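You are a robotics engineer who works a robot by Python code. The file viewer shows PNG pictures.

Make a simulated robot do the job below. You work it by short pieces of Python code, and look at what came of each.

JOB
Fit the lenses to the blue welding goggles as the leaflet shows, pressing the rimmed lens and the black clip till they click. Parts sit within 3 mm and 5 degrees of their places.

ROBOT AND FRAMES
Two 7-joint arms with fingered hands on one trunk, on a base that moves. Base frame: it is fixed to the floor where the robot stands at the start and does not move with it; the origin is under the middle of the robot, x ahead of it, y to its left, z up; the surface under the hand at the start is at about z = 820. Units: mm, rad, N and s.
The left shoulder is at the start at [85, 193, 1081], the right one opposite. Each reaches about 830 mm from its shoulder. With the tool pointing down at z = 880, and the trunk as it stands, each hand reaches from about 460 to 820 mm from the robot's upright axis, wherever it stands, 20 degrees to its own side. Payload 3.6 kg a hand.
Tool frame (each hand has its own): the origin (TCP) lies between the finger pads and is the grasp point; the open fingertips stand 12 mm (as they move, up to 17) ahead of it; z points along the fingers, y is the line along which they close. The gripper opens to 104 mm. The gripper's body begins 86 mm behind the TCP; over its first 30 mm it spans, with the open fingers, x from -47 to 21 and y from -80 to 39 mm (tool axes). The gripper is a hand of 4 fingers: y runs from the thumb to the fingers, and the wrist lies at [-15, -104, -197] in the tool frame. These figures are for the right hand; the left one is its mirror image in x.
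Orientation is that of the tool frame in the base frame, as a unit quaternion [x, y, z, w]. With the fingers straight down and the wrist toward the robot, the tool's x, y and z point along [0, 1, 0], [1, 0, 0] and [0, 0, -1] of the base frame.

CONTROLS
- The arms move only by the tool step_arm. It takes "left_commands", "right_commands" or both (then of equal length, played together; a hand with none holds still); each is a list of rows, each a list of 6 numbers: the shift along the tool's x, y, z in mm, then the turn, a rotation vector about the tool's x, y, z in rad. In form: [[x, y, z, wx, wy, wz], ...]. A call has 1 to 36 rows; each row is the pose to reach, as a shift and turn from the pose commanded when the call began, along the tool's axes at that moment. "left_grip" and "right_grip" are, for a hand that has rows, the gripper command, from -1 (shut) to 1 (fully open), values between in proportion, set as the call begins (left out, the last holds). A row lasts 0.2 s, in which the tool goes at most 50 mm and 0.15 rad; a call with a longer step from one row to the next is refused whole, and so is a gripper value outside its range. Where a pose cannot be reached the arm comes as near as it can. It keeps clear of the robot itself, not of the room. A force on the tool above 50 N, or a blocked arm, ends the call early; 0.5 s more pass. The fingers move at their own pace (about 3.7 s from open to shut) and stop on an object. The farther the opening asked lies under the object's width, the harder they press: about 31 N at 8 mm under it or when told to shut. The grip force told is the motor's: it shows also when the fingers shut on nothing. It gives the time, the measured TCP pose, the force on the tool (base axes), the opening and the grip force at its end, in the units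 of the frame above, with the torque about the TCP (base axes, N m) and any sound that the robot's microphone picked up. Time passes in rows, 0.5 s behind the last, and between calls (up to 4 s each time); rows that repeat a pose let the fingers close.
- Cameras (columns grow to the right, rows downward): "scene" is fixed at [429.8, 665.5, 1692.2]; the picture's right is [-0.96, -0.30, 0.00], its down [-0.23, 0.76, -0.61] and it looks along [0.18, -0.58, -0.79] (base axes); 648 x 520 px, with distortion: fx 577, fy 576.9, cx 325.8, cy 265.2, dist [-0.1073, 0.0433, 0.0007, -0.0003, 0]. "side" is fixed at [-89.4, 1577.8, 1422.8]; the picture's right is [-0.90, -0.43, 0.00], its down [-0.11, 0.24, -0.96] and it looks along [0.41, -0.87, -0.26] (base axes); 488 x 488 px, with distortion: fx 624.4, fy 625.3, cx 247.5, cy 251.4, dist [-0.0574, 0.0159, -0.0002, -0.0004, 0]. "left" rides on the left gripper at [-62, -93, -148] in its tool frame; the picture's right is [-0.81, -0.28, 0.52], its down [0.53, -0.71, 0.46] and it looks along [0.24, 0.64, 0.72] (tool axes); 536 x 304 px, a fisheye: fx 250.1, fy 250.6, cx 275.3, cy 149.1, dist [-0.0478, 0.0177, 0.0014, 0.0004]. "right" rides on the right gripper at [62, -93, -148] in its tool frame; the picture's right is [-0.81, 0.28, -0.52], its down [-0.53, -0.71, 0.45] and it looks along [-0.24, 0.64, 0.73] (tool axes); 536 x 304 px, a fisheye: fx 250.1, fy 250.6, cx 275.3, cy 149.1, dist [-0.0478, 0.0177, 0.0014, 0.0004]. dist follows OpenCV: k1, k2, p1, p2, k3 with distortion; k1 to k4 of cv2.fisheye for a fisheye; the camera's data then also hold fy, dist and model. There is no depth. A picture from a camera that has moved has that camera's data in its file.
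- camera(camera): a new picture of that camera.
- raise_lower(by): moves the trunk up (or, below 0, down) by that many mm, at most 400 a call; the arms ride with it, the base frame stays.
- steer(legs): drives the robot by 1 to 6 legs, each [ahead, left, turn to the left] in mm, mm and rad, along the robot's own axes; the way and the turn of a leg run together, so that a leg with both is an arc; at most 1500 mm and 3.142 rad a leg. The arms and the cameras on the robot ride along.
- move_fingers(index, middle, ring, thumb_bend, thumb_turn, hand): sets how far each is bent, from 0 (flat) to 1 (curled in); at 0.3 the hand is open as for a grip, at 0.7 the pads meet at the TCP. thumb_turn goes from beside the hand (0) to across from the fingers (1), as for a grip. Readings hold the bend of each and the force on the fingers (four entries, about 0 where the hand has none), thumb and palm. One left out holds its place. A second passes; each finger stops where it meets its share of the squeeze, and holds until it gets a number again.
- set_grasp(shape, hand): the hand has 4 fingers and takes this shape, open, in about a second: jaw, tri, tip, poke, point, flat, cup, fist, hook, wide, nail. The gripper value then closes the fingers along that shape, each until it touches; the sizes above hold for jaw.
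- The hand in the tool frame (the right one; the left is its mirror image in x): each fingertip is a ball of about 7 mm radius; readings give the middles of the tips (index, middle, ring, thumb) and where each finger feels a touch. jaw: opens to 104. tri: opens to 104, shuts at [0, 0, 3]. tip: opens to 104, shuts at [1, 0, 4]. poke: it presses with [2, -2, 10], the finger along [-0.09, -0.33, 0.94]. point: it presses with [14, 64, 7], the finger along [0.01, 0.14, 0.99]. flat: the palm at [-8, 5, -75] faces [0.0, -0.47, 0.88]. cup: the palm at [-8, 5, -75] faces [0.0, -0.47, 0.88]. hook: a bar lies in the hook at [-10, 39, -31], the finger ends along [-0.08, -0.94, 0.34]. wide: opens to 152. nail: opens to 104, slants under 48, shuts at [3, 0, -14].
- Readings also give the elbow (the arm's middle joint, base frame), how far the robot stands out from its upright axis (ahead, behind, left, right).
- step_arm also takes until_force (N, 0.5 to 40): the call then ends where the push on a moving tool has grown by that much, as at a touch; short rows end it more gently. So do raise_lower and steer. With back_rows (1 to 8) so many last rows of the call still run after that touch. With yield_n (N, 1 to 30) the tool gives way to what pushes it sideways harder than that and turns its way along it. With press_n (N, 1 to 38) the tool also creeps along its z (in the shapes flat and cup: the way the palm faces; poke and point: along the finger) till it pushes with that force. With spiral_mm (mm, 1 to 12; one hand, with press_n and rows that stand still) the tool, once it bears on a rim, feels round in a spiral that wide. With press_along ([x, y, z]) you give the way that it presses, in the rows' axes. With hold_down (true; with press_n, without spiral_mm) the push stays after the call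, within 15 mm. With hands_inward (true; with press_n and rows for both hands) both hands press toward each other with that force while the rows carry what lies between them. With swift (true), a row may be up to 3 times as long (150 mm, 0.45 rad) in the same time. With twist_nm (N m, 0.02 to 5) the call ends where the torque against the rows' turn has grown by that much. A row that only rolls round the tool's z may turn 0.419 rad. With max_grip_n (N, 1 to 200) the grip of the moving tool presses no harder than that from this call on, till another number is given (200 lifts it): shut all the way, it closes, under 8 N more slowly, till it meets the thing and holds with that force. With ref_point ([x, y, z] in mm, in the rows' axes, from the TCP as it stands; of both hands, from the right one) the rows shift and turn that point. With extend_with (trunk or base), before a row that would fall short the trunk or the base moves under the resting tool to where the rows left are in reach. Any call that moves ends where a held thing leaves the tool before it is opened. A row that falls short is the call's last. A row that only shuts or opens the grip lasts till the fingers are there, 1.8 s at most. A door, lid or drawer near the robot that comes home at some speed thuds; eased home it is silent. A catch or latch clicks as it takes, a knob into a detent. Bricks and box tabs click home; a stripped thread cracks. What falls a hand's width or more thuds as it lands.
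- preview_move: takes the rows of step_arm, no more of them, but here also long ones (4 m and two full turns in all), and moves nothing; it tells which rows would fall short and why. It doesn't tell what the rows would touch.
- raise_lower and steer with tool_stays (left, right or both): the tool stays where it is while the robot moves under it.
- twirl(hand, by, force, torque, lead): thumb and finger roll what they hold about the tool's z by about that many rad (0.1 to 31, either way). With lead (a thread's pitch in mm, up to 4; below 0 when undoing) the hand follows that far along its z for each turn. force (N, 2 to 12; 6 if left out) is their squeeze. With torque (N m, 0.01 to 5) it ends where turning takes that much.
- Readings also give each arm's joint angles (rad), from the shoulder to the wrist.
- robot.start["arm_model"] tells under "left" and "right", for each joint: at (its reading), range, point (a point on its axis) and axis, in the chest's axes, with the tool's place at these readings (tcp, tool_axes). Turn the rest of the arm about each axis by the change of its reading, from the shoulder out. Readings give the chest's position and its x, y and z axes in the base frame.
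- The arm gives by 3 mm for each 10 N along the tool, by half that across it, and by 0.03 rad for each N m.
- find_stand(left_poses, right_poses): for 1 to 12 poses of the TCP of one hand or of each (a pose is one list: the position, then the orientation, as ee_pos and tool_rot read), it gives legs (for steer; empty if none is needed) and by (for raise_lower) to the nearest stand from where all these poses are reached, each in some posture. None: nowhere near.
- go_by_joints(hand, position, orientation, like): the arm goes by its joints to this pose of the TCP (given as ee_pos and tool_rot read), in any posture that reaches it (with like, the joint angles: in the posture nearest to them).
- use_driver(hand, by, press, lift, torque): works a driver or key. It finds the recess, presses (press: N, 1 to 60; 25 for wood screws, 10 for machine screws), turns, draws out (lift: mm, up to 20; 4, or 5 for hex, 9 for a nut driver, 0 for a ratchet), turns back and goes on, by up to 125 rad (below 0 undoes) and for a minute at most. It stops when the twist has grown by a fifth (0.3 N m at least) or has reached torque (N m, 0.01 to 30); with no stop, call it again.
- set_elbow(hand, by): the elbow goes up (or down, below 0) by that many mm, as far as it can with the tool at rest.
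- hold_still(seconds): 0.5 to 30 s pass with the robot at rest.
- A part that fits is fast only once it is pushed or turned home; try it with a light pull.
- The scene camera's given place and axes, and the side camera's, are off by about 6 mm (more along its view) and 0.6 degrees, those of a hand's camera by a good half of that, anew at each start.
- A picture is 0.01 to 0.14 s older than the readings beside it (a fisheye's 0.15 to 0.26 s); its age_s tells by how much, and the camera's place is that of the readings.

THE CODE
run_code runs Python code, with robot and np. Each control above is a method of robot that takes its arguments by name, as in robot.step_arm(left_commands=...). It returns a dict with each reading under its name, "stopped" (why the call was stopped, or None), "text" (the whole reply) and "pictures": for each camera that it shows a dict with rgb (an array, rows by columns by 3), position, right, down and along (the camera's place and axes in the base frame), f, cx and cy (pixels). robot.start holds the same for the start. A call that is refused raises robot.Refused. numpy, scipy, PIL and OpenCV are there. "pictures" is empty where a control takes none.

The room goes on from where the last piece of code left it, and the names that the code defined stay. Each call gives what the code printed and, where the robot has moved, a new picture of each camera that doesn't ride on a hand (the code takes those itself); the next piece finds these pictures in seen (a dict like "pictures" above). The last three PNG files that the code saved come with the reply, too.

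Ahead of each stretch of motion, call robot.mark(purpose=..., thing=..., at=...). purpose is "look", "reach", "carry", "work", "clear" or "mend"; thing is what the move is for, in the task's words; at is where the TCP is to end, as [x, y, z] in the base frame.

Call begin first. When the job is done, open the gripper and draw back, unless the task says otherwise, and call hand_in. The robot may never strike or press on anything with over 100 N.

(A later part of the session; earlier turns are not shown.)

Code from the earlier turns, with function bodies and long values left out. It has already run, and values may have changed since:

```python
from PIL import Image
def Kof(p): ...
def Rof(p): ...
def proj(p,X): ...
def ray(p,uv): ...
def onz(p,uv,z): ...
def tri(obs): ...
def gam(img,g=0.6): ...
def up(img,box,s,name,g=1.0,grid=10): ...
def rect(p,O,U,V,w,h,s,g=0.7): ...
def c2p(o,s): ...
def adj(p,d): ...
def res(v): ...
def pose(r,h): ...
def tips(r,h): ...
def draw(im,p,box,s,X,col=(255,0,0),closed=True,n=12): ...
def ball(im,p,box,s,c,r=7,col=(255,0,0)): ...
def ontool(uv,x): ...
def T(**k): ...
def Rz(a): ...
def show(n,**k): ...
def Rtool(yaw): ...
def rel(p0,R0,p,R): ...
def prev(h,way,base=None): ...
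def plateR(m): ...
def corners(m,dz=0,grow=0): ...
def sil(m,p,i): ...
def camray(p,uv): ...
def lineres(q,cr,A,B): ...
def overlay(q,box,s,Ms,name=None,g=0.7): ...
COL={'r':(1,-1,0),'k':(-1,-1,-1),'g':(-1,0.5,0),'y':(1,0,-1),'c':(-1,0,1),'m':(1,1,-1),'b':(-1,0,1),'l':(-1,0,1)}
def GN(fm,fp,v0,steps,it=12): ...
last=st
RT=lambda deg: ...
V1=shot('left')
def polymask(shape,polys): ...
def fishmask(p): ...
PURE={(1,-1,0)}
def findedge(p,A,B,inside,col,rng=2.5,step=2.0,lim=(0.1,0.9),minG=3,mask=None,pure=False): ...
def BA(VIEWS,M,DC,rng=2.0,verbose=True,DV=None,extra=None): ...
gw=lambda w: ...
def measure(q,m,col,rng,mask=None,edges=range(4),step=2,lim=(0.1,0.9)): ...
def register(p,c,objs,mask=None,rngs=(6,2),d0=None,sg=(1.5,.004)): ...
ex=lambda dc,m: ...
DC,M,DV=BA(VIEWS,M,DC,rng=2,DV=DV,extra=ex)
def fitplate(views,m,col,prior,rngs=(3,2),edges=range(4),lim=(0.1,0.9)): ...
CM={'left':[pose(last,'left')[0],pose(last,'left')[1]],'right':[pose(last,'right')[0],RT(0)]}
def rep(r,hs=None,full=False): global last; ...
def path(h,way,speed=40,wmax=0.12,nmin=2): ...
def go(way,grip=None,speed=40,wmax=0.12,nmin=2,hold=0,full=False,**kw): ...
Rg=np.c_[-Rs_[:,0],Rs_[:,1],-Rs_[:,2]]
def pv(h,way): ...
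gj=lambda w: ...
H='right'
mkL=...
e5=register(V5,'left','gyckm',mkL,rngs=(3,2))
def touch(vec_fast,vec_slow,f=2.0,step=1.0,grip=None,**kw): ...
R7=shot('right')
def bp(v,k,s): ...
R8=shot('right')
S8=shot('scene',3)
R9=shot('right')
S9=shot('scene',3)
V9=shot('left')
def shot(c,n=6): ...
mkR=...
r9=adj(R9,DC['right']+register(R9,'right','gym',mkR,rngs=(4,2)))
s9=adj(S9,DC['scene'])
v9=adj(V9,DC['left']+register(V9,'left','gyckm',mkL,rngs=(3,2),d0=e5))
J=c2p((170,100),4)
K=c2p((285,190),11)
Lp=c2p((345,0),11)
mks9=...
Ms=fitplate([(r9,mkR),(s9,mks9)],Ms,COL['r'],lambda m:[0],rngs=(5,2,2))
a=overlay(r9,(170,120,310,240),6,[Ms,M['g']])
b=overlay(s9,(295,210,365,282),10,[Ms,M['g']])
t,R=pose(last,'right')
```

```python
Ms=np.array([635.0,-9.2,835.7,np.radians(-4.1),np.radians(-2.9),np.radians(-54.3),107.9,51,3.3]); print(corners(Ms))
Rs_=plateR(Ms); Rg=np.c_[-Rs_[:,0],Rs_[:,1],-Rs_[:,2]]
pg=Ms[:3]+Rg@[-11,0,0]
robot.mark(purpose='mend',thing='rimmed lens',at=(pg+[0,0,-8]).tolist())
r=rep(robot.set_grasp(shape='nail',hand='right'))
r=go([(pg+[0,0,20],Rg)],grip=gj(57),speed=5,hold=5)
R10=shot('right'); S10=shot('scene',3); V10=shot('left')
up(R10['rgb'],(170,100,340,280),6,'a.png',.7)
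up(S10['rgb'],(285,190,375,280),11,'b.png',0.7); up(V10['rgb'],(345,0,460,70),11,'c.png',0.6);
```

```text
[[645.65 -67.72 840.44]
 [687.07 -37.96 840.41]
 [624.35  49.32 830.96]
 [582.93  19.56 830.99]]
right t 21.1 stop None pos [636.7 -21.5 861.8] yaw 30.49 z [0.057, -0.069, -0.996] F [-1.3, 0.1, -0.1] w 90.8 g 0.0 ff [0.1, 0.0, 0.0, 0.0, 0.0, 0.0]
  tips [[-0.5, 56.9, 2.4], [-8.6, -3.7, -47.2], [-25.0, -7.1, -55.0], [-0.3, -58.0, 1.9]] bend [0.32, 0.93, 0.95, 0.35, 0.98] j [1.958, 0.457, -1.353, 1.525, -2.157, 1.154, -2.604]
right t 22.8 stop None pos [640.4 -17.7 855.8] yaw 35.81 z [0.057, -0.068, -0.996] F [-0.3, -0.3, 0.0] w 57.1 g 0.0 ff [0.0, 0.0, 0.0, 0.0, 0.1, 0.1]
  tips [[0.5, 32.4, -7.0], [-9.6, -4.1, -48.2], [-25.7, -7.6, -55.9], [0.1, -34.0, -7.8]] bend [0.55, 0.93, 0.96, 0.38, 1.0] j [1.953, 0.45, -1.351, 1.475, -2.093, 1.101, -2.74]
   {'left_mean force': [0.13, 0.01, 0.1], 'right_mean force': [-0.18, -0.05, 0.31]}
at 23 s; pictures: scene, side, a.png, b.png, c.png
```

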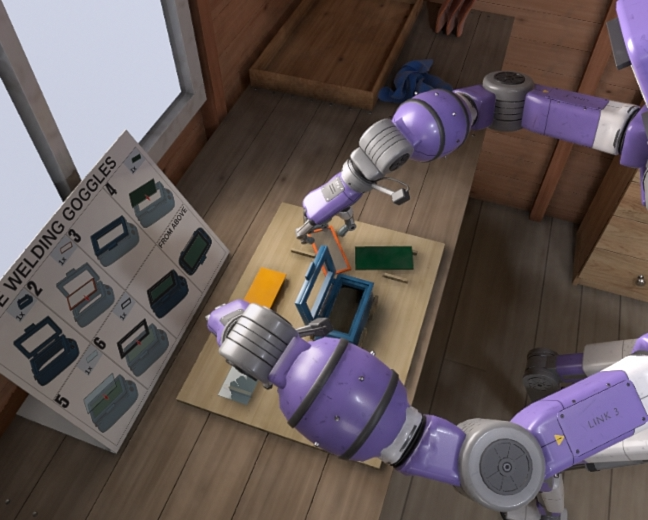

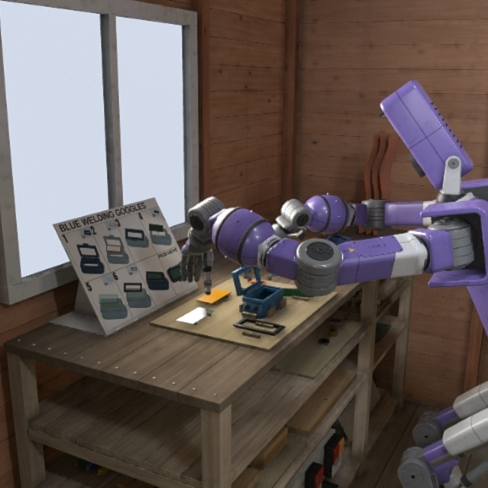

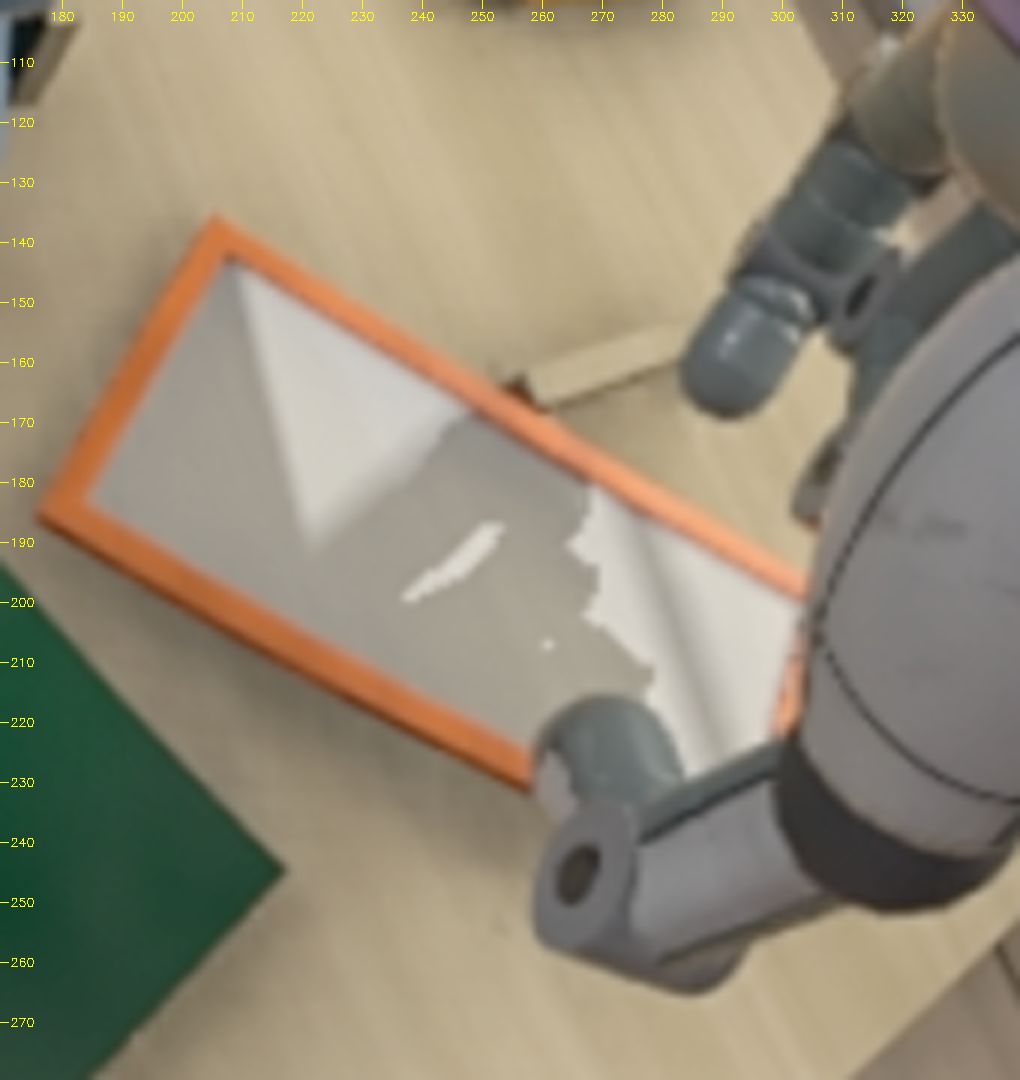

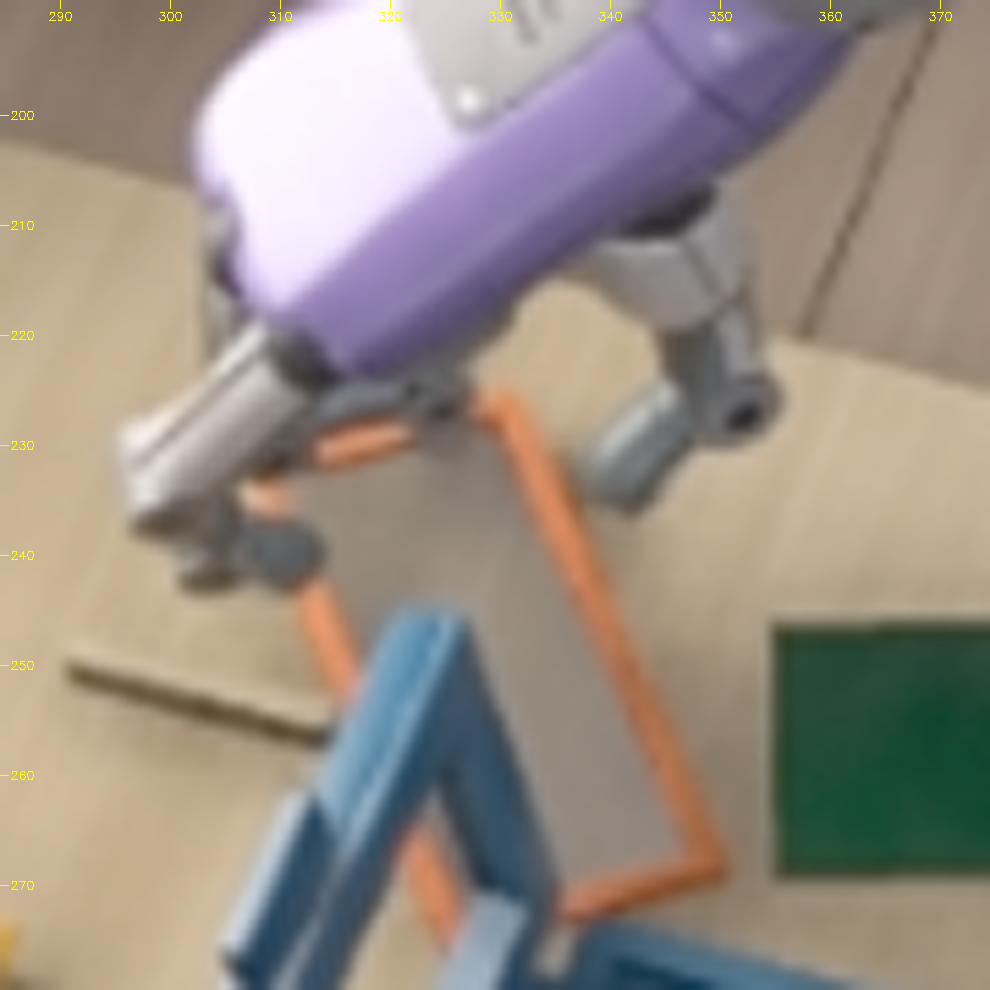

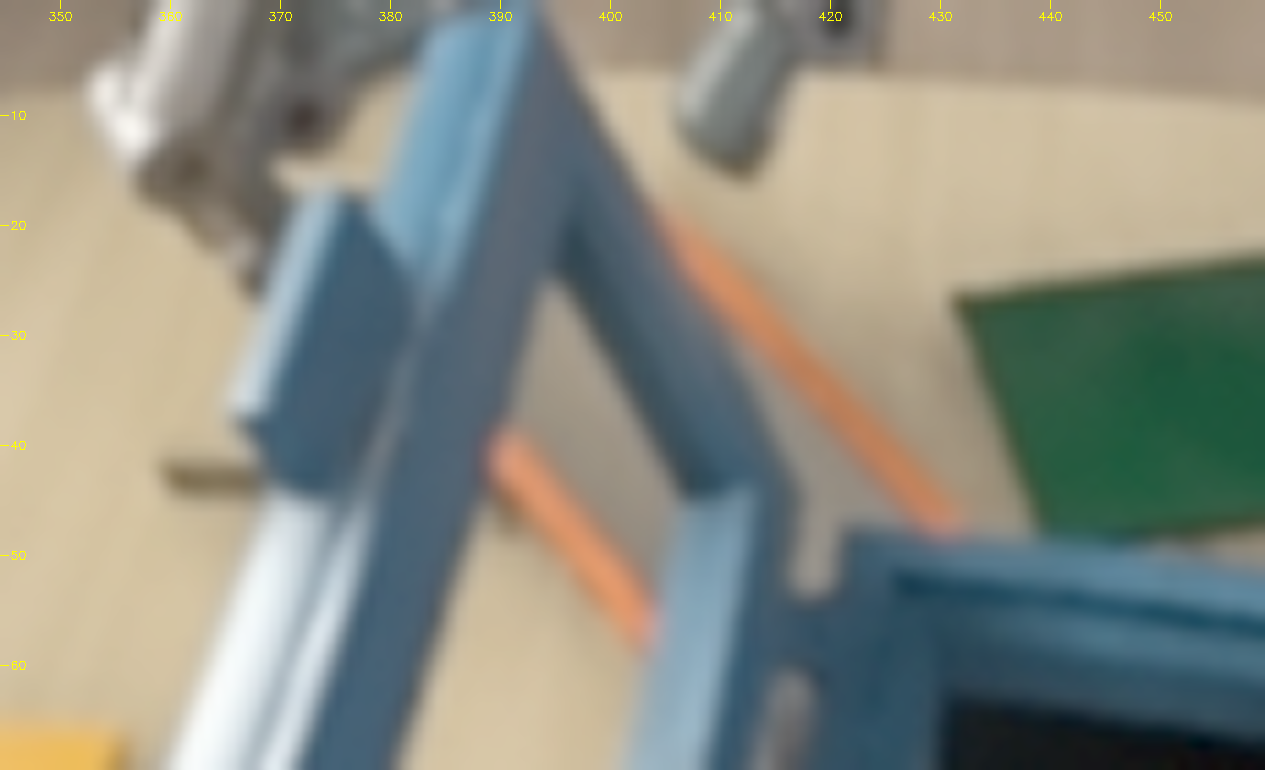

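```python
mkN=polymask((304,536),[[(536,80),(335,80),(312,105),(280,160),(285,172),(300,175),(296,220),(286,224),(276,212),(256,218),(255,258),(288,270),(330,255),(400,303),(536,303)]])|fishmask(V1)
r10=adj(R10,DC['right']+register(R10,'right','gym',mkN,rngs=(4,2))); s10=adj(S10,DC['scene']); v10=adj(V10,DC['left']+e5)
PURE.clear()
Ms=fitplate([(r10,mkN),(r9,mkR)],Ms,COL['r'],lambda m:np.r_[(m[3:5]-np.radians([-4.1,-2.9]))/0.001,(m[2]-835.7)/.1],rngs=(2,1.5))
t,R=pose(last,'right'); print((corners(Ms)-t)@R,(r10['position']-t)@R)
N=c2p((170,100),6); print('rail',(onz(r10,[N(540,407),N(675,370)],835.5)-t)@R)
for n,o in [('DIP',[(s10,K(208,582)),(r10,N(733,265))]),('PIP',[(s10,K(158,520)),(r10,N(850,100)),(v10,Lp(182,180))]),('IP',[(s10,K(744,413)),(v10,Lp(835,18)),(r10,N(577,872))])]:
    X,e=tri(o); print(n,(X-t)@R,e)
box=(170,100,340,280); im=overlay(r10,box,6,[Ms,M['g']])
for t in tips(last,'right'): ball(im,r10,np.array(box),6,t)
Image.fromarray(im).save('a.png')
```

```text
reg [-2.05  2.88  1.54] [0.13 0.1  0.07] world [-0.98 -1.39 -3.46] 0.10699398455429238
fit [635.04  -8.86 835.49] [ -4.17  -2.82 -54.54] sd [0.06 0.05 0.09] [0.06 0.06 0.08] res 0.3844903947336168 [(1, 46), (2, 22), (3, 37), (1, 38), (2, 22), (3, 32)]
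[[-41.75 -25.11  19.11]
 [-42.03  25.89  19.6 ]
 [ 65.87  26.48  19.54]
 [ 66.15 -24.52  19.04]] [  61.94  -94.98 -148.52]
rail [[13.11 26.91 19.41]
 [-5.23 47.69 21.18]]
DIP [ 1.65 46.18 -7.29] [array([0.3, 0.6]), array([1.4, 0.1])]
PIP [  5.31  55.44 -35.  ] [array([0.5, 0.2]), array([0.7, 0.1]), array([-0.5,  0.2])]
IP [  2.93 -47.62 -19.9 ] [array([-0.5,  0.3]), array([ 0.6, -0.2]), array([0.6, 0.4])]
at 23 s; pictures: a.png
```

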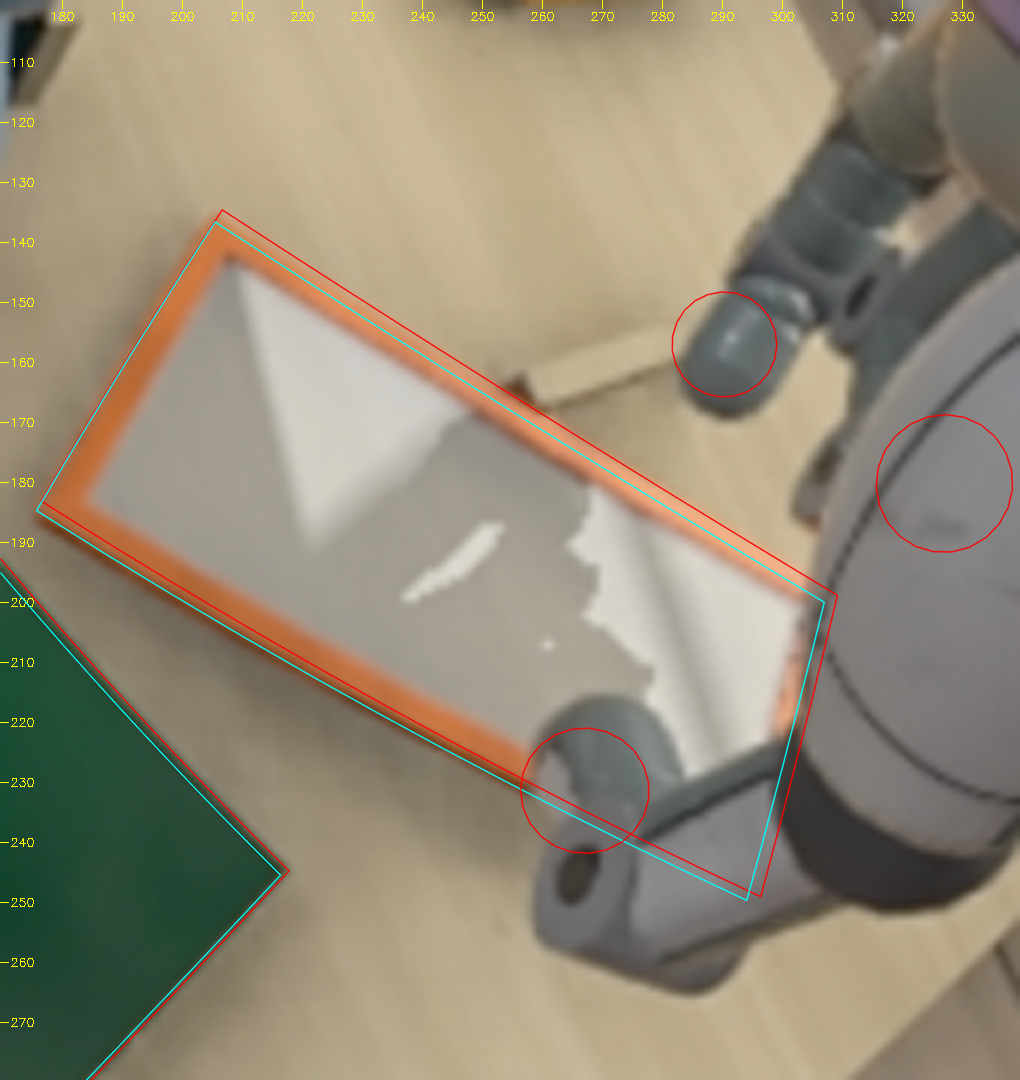

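```python
xh=np.array([Rg[0,0],Rg[1,0],0]); yh=np.array([Rg[0,1],Rg[1,1],0])
r=touch(-9*xh-1.5*yh+[0,0,-10],[0,0,-11],grip=gj(68),step=1.6)
R11=shot('right'); r11=adj(R11,DC['right']+register(R11,'right','gym',mkN,rngs=(4,2)))
box=(170,100,340,280); im=overlay(r11,box,6,[Ms,M['g']])
for t in tips(last,'right'): ball(im,r11,np.array(box),6,t)
Image.fromarray(im).save('a.png')
t,R=pose(last,'right'); print((corners(Ms)-t)@R,(r11['position']-t)@R)
```

```text
right t 25.5 stop stopped in row 10 (right hand): the force on the tool changed by as much as was asked; the commanded pose now lies on the row's line, as far along as the tool got pos [646.1 -25.  840.3] yaw 35.81 z [0.057, -0.069, -0.996] F [0.4, 0.4, 0.3] w 68.2 g 0.0 ff [0.0, 0.0, 0.0, 0.0, 0.1, 0.1]
  tips [[0.1, 41.2, 1.4], [-8.7, -3.8, -47.7], [-24.8, -6.8, -54.7], [-2.5, -42.3, -0.8]] bend [0.45, 0.93, 0.95, 0.41, 1.0] j [1.925, 0.457, -1.361, 1.45, -2.103, 1.063, -2.761]
   {'stopped in row 10 (right hand)': "the force on the tool changed by as much as was asked; the commanded pose now lies on the row's line, as far along as the tool got"}
reg [-1.52  1.39  1.56] [-0.04  0.2   0.09] world [-0.25 -0.32 -2.55] 0.18699961802795279
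[[-33.9  -25.35   2.92]
 [-34.18  25.65   3.33]
 [ 73.72  26.25   3.16]
 [ 74.   -24.75   2.75]] [  63.28  -95.6  -145.33]
at 26 s; pictures: scene, side, a.png
```

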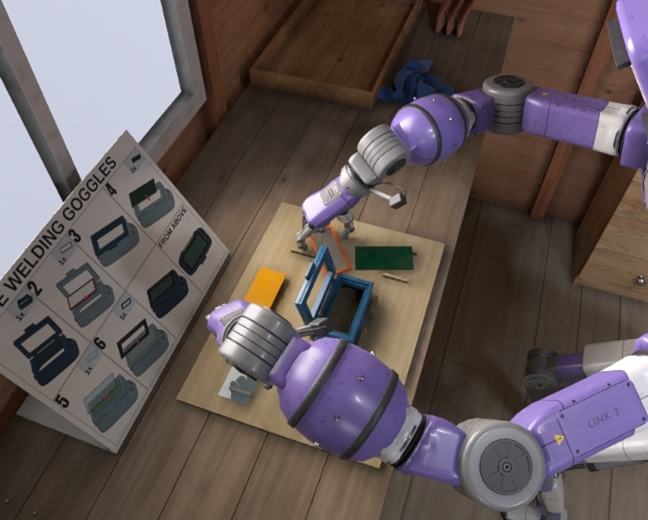

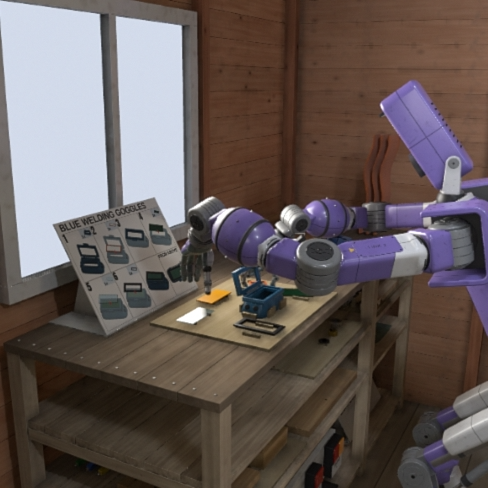

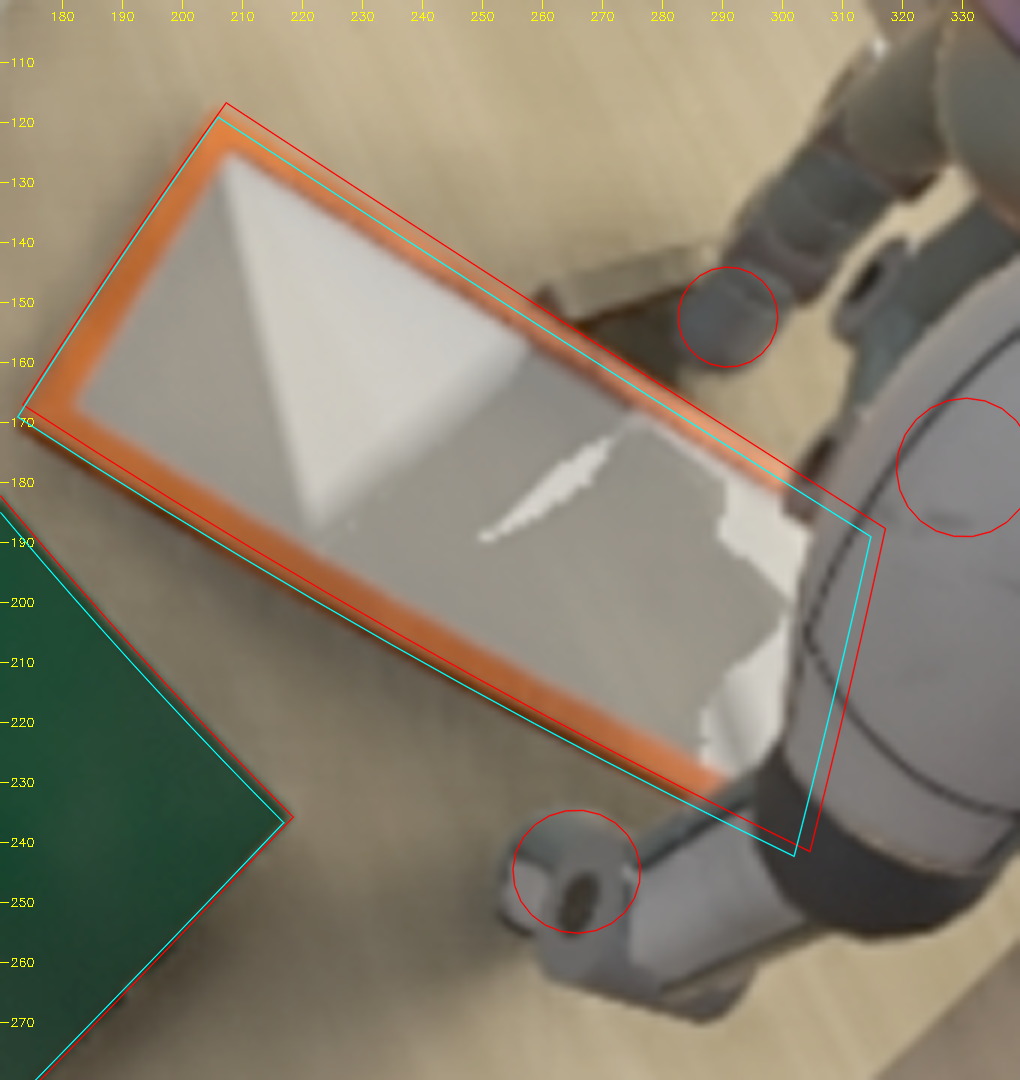

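```python
p0=CM[H][0].copy(); Rg2=Rz(np.radians(-6))@Rg
rows=[rel(p0,Rg,p0-1*yh,Rg),rel(p0,Rg,p0-1*yh+[0,0,-3],Rg)]
for u in (0.05,0.3,0.6,0.87,1,1):
    pe=p0+15*u*xh-(1+8*u)*yh+[0,0,-6.5]; rows.append(rel(p0,Rg,pe,Rz(np.radians(-6*u))@Rg))
r=rep(robot.step_arm(right_commands=rows,right_grip=gj(59),until_force=6))
assert not r['stopped']
CM[H]=[pe,Rg2]
R12=shot('right'); S12=shot('scene',3); r12=adj(R12,DC['right']+register(R12,'right','gym',mkN,rngs=(4,2)))
box=(170,100,340,280); im=overlay(r12,box,6,[Ms,M['g']])
for t in tips(last,'right'): ball(im,r12,np.array(box),6,t)
Image.fromarray(im).save('a.png'); up(S12['rgb'],(285,190,375,280),11,'b.png',0.7);
```

```text
right t 27.8 stop None pos [629.2 -18.2 830.6] yaw 30.12 z [0.052, -0.069, -0.996] F [-1.0, 0.7, 2.6] w 57.7 g 1.4 ff [1.0, 0.1, 0.0, 0.0, 1.1, 0.0]
  tips [[0.3, 32.4, -6.4], [-8.5, -3.2, -56.0], [-24.9, -5.2, -63.1], [0.3, -33.2, -7.1]] bend [0.55, 0.99, 1.0, 0.37, 1.0] j [1.906, 0.461, -1.377, 1.543, -2.217, 1.124, -2.559]
   {'right_touch': [[3.4, 30.4, 1.8], None, None, [-2.9, -31.4, 1.1]]}
reg [-1.94  3.09  2.45] [0.16 0.22 0.03] world [-0.47 -1.45 -4.13] 0.09927229359818973
at 28 s; pictures: scene, side, a.png, b.png
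```

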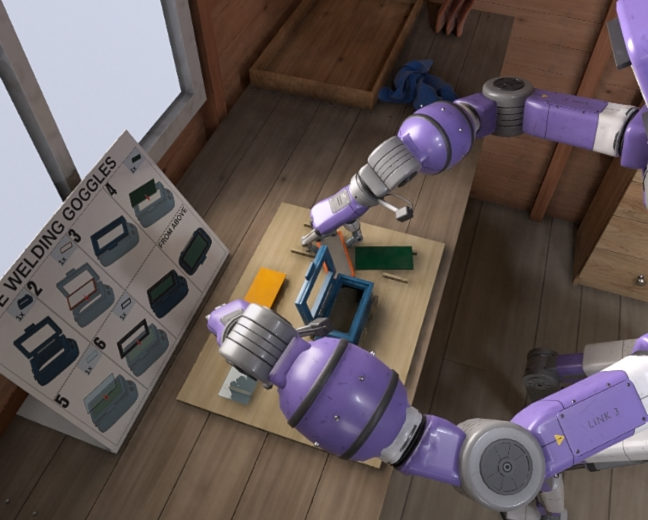

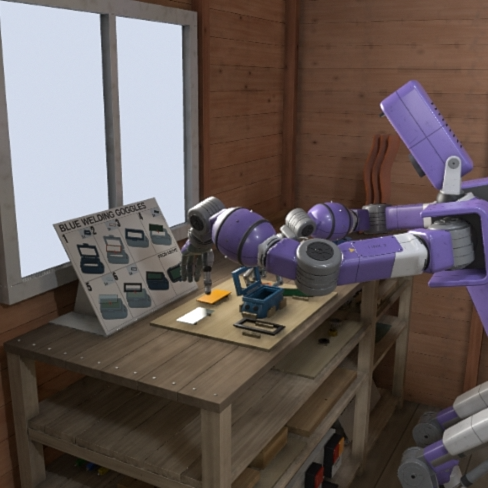

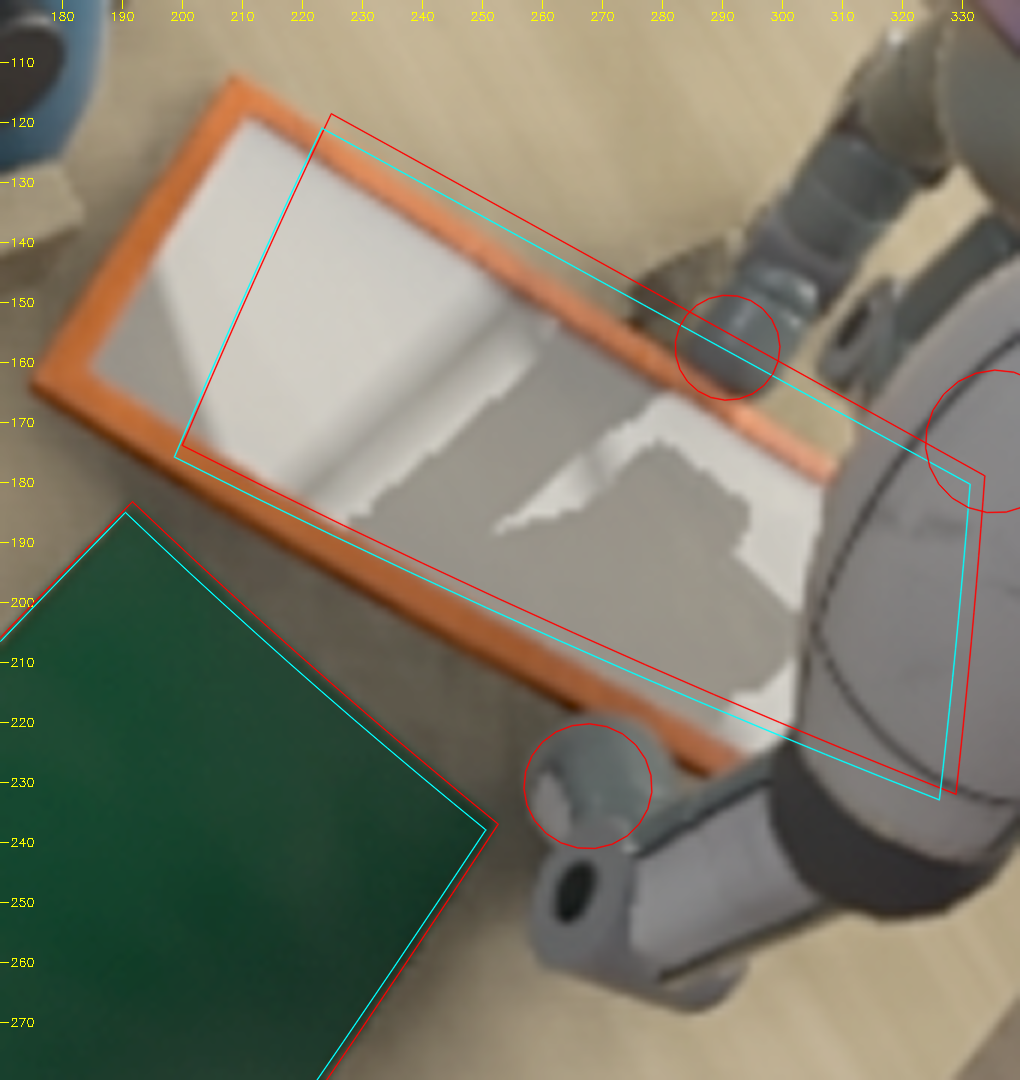

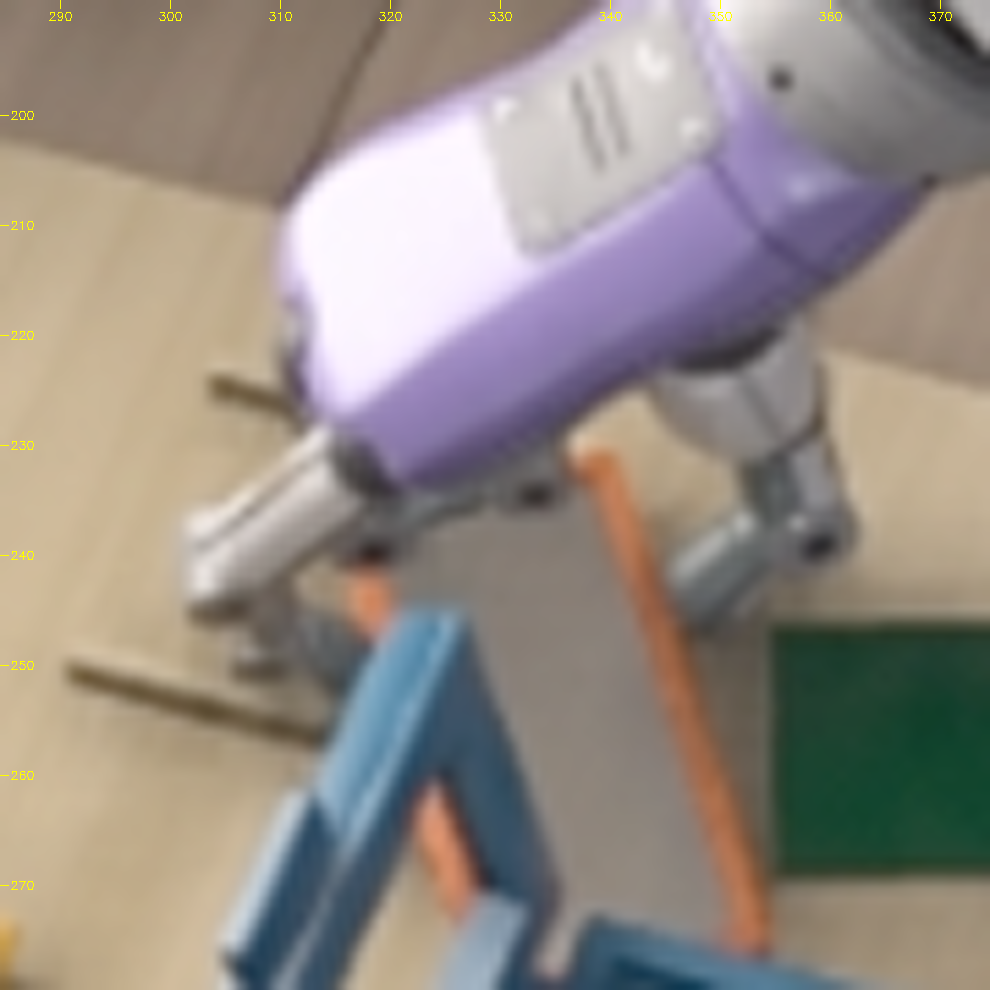

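```python
V12=shot('left'); v12=adj(V12,DC['left']+register(V12,'left','yckm',mkL,rngs=(2,),d0=e5)); s12=adj(S12,DC['scene'])
t,R=pose(last,'right')
m0=Ms.copy(); m0[:3]=t+R@[19,0,-2]; m0[5]=np.radians(-60)
mk12=polymask((520,648),[[(290,340),(290,150),(380,150),(380,224),(337,228),(335,237),(320,241),(320,246),(328,244),(338,271),(380,277),(380,340)],[(343,238),(360,230),(360,249),(345,249)]])
mkN2=polymask((304,536),[[(536,80),(335,80),(312,105),(280,160),(285,170),(300,175),(308,180),(302,222),(290,232),(280,215),(256,215),(255,258),(288,270),(330,255),(400,303),(536,303)]])|fishmask(V1)
for z0,tl in [(835,1),(831,0)]:
    m0[2]=z0; m0[3:5]=np.radians([-4.3,-2.5])*tl; m0[:2]=(t+R@[19,0,0])[:2]
    m=fitplate([(r12,mkN2),(s12,mk12)],m0,COL['r'],lambda m:[plateR(m)[2,1]/0.003],rngs=(5,2,2)); print(corners(m)); print((corners(m)-t)@R)
a=overlay(r12,(165,100,315,240),6,[m,M['g']]);b=overlay(s12,(300,210,370,294),10,[m,M['g']])
Image.fromarray(np.hstack([a,b])).save('a.png'); overlay(v12,(345,0,460,70),11,[m,M['g']],'b.png'); print((r12['position']-t)@R)
```

```text
reg [-1.39  1.24  2.57] [ 0.15  0.19 -0.03] world [ 2.48  1.   -1.72] 0.20495206579142544
fit [624.4    2.11 829.01] [ -4.12  -2.39 -59.83] sd [0.18 0.1  0.32] [0.26 0.2  0.17] res 0.09053453018176927 [(1, 34), (2, 23), (3, 41)]
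[[629.37 -57.18 833.5 ]
 [673.47 -31.55 833.49]
 [619.43  61.41 824.53]
 [575.34  35.78 824.54]]
[[-33.95 -19.38  -0.18]
 [-33.86  31.61   0.36]
 [ 74.04  31.44   0.02]
 [ 73.95 -19.56  -0.51]]
fit [620.48  -0.12 834.4 ] [ -4.34  -2.13 -59.93] sd [0.09 0.06 0.17] [0.21 0.17 0.13] res 0.09149394041102435 [(1, 34), (2, 24), (3, 39), (3, 14)]
[[625.35 -59.41 839.09]
 [669.49 -33.86 838.79]
 [615.6   59.17 829.72]
 [571.46  33.63 830.01]]
[[-34.34 -23.92  -5.8 ]
 [-34.33  27.07  -4.97]
 [ 73.57  27.06  -5.2 ]
 [ 73.56 -23.94  -6.03]]
[  62.44  -94.93 -148.05]
at 28 s; pictures: a.png, b.png
```

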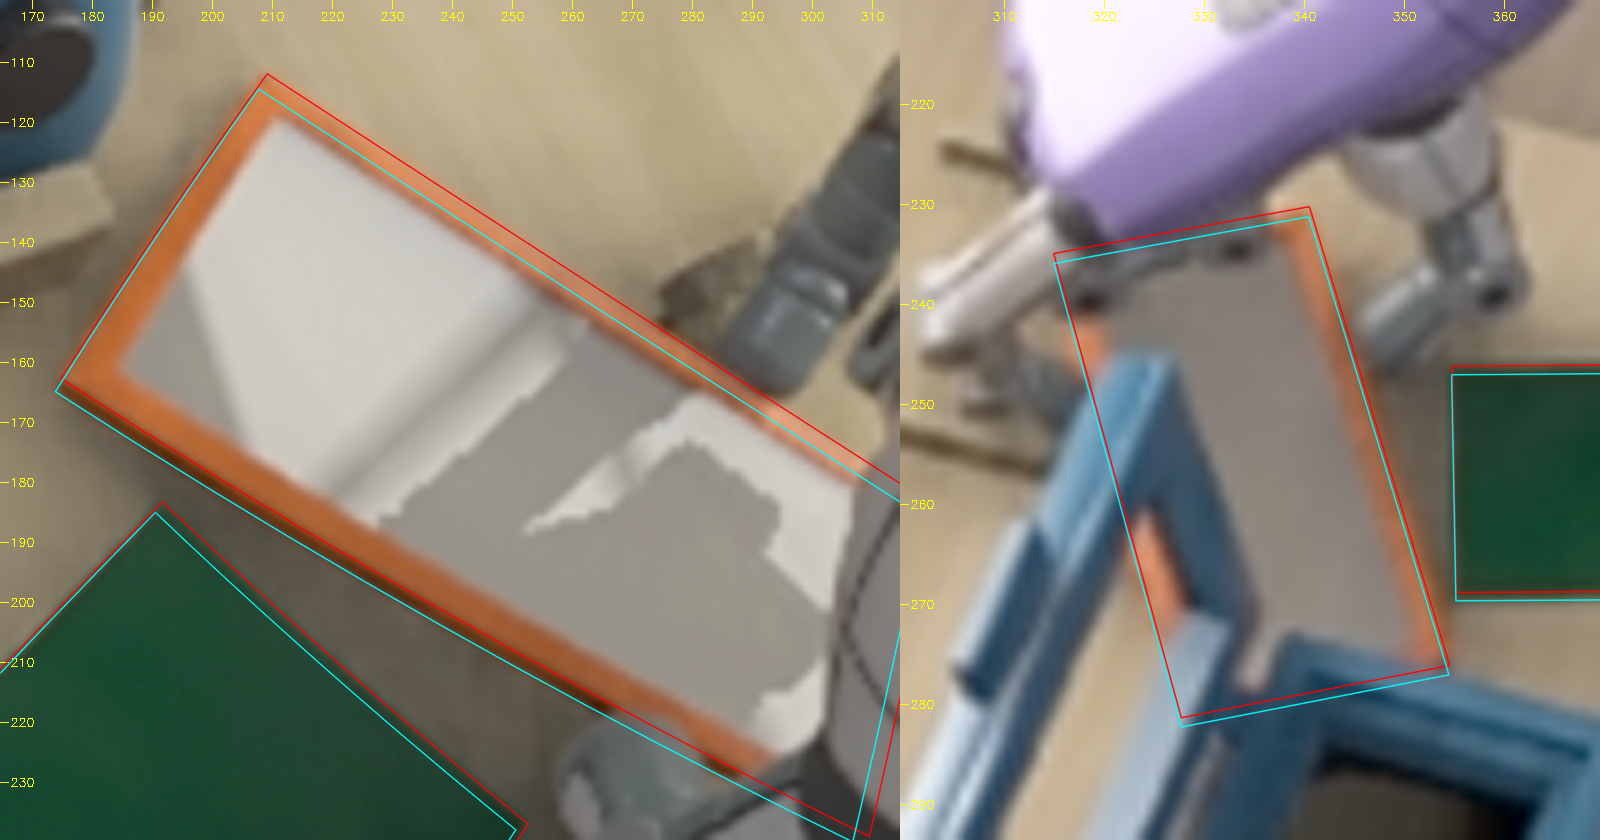

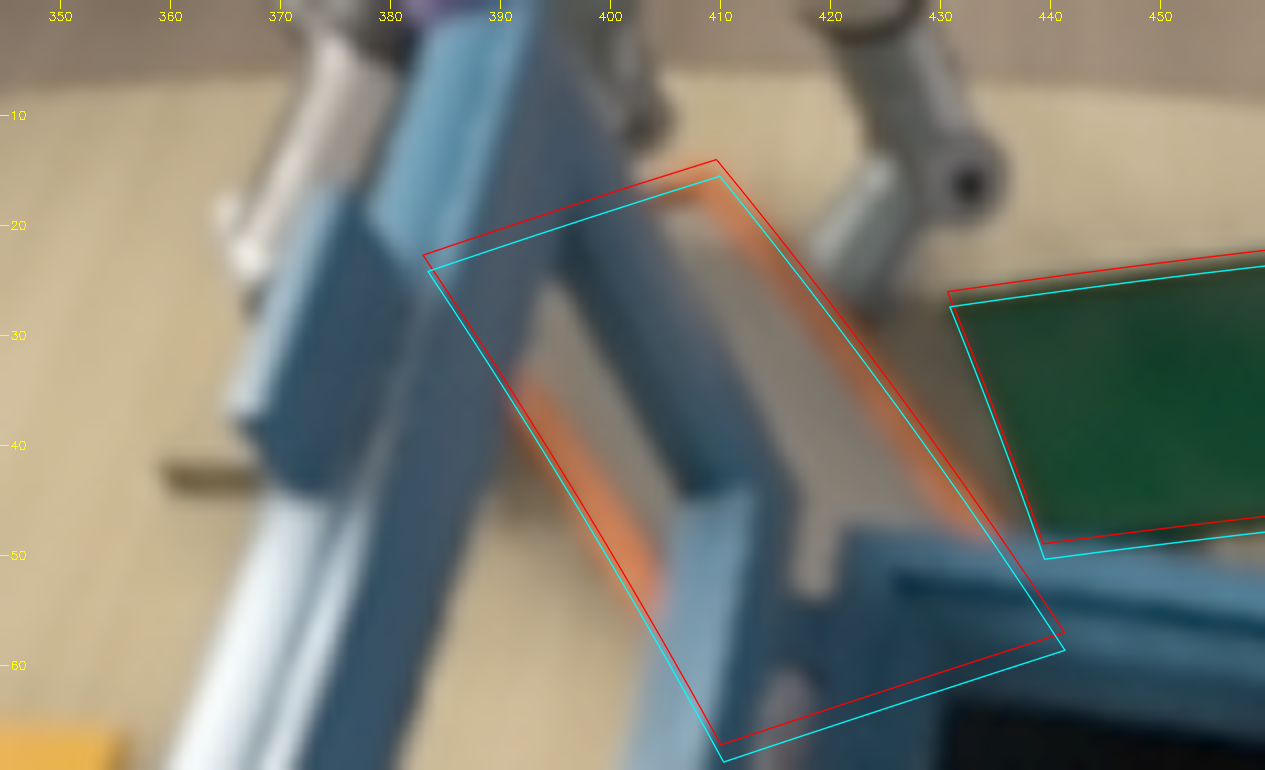

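```python
M12=m.copy()
r=rep(robot.step_arm(right_commands=[[0]*6]*6,right_grip=-1,max_grip_n=5,press_n=3))
CM[H][0]=pose(r,H)[0]
R13=shot('right'); S13=shot('scene',3); V13=shot('left')
a=up(R12['rgb'],(165,100,325,270),4,None,.7); b=up(R13['rgb'],(165,100,325,270),4,None,.7)
Image.fromarray(np.hstack([a,b])).save('a.png')
a=up(V12['rgb'],(355,0,450,55),11,None,.6); b=up(V13['rgb'],(355,0,450,55),11,None,.6)
Image.fromarray(np.vstack([a,b])).save('b.png')
```

```text
right t 28.8 stop stopped in row 1 (right hand): the held thing left the tool; the commanded pose is now the measured one pos [628.9 -18.5 829.9] yaw 30.12 z [0.051, -0.068, -0.996] F [0.2, -0.3, 0.8] w 45.1 g 0.1 ff [0.0, 0.0, 0.0, 0.1, 0.0, 0.0]
  tips [[1.2, 29.3, -14.7], [-8.4, -3.6, -47.6], [-24.8, -7.0, -54.9], [1.3, -29.8, -13.8]] bend [0.61, 0.93, 0.95, 0.4, 1.0] j [1.904, 0.461, -1.379, 1.543, -2.22, 1.121, -2.559]
   {'stopped in row 1 (right hand)': 'the held thing left the tool; the commanded pose is now the measured one'}
at 30 s; pictures: scene, side, a.png, b.png
```

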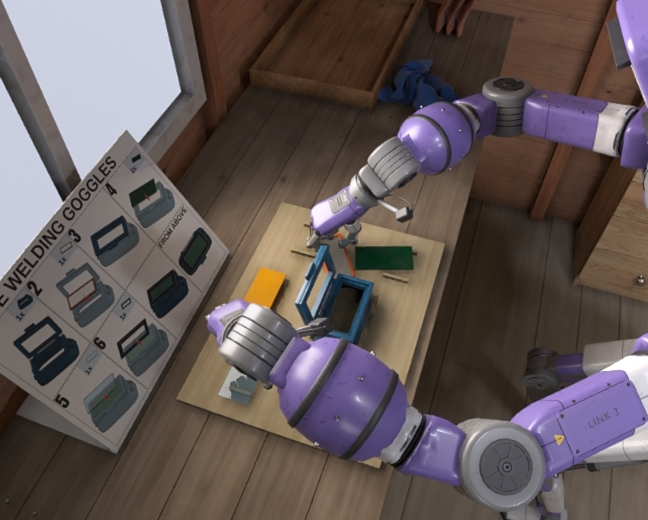

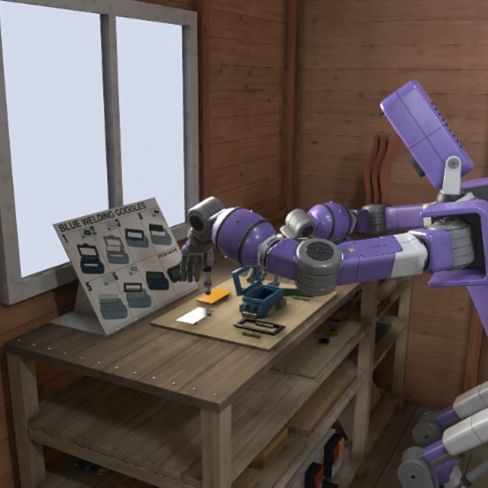

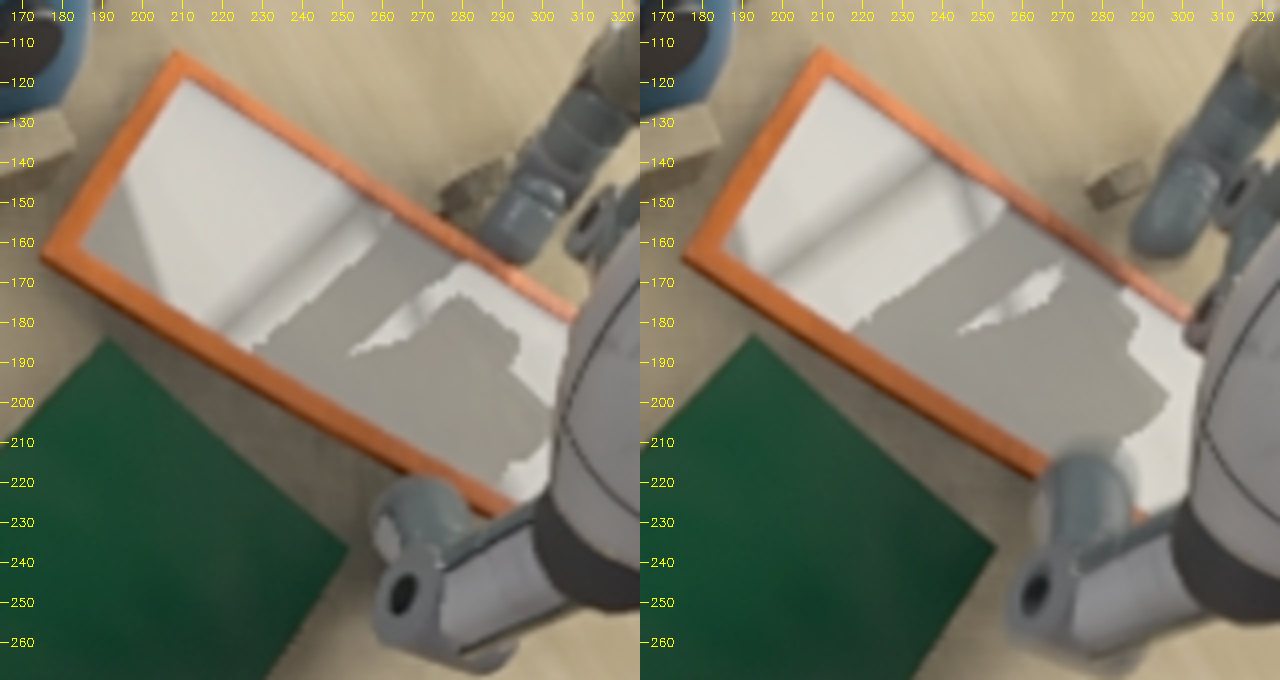

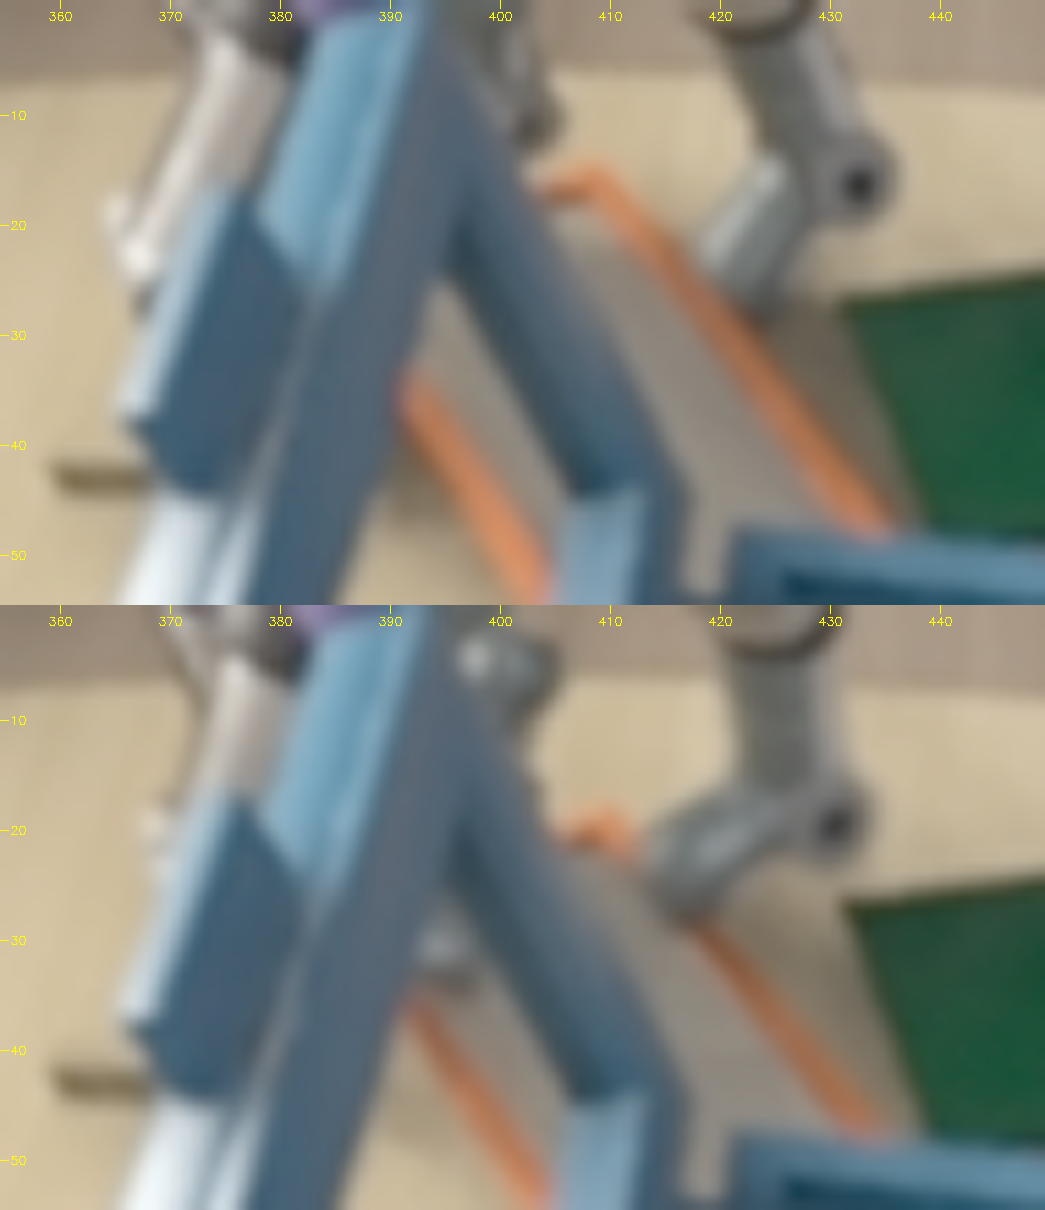

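```python
R13=shot('right'); S13=shot('scene',3); V13=shot('left')
mk13=polymask((304,536),[[(536,80),(335,80),(312,105),(278,160),(262,195),(255,215),(255,258),(288,270),(330,255),(400,303),(536,303)]])|fishmask(V1)
r13=adj(R13,DC['right']+register(R13,'right','gym',mk13,rngs=(4,2)))
m=M12.copy(); m[2]=830.7; m[3:5]=0; m[0]-=1; m[1]-=0.5
Ms=fitplate([(r13,mk13)],m,COL['r'],lambda m:np.r_[m[3:5]/0.0005,(m[2]-830.7)/.05],rngs=(4,2,1.5)); t,R=pose(last,'right'); print(corners(Ms)); print((corners(Ms)-t)@R,(r13['position']-t)@R)
overlay(r13,(165,100,335,280),6,[Ms,M['g']],'a.png'); overlay(adj(V13,DC['left']+e5),(345,0,460,70),11,[Ms,M['g']],'b.png');
print(robot.preview_move(right_commands=[[0]*6])['text'])
```

```text
reg [-1.7   2.59  1.81] [ 0.04  0.15 -0.04] world [-0.61 -1.19 -3.33] 0.1041666587956556
fit [621.47   0.24 830.68] [ -0.01   0.   -59.25] sd [0.05 0.04 0.05] [0.03 0.03 0.1 ] res 0.10696097899003974 [(1, 23), (2, 24), (3, 36)]
[[627.14 -59.17 830.69]
 [670.97 -33.09 830.68]
 [615.79  59.64 830.68]
 [571.97  33.56 830.68]]
[[-34.25 -21.92   1.9 ]
 [-33.65  29.07   2.34]
 [ 73.86  27.88  -6.78]
 [ 73.26 -23.11  -7.22]] [  63.43  -94.73 -147.29]
every row is in reach
right fingertips at the last pose, as now bent (base frame): [[631.0, -11.0, 843.0], [627.0, -25.0, 878.0], [632.0, -39.0, 887.0], [615.0, -21.0, 843.0]]
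at 30 s; pictures: scene, side, a.png, b.png
```

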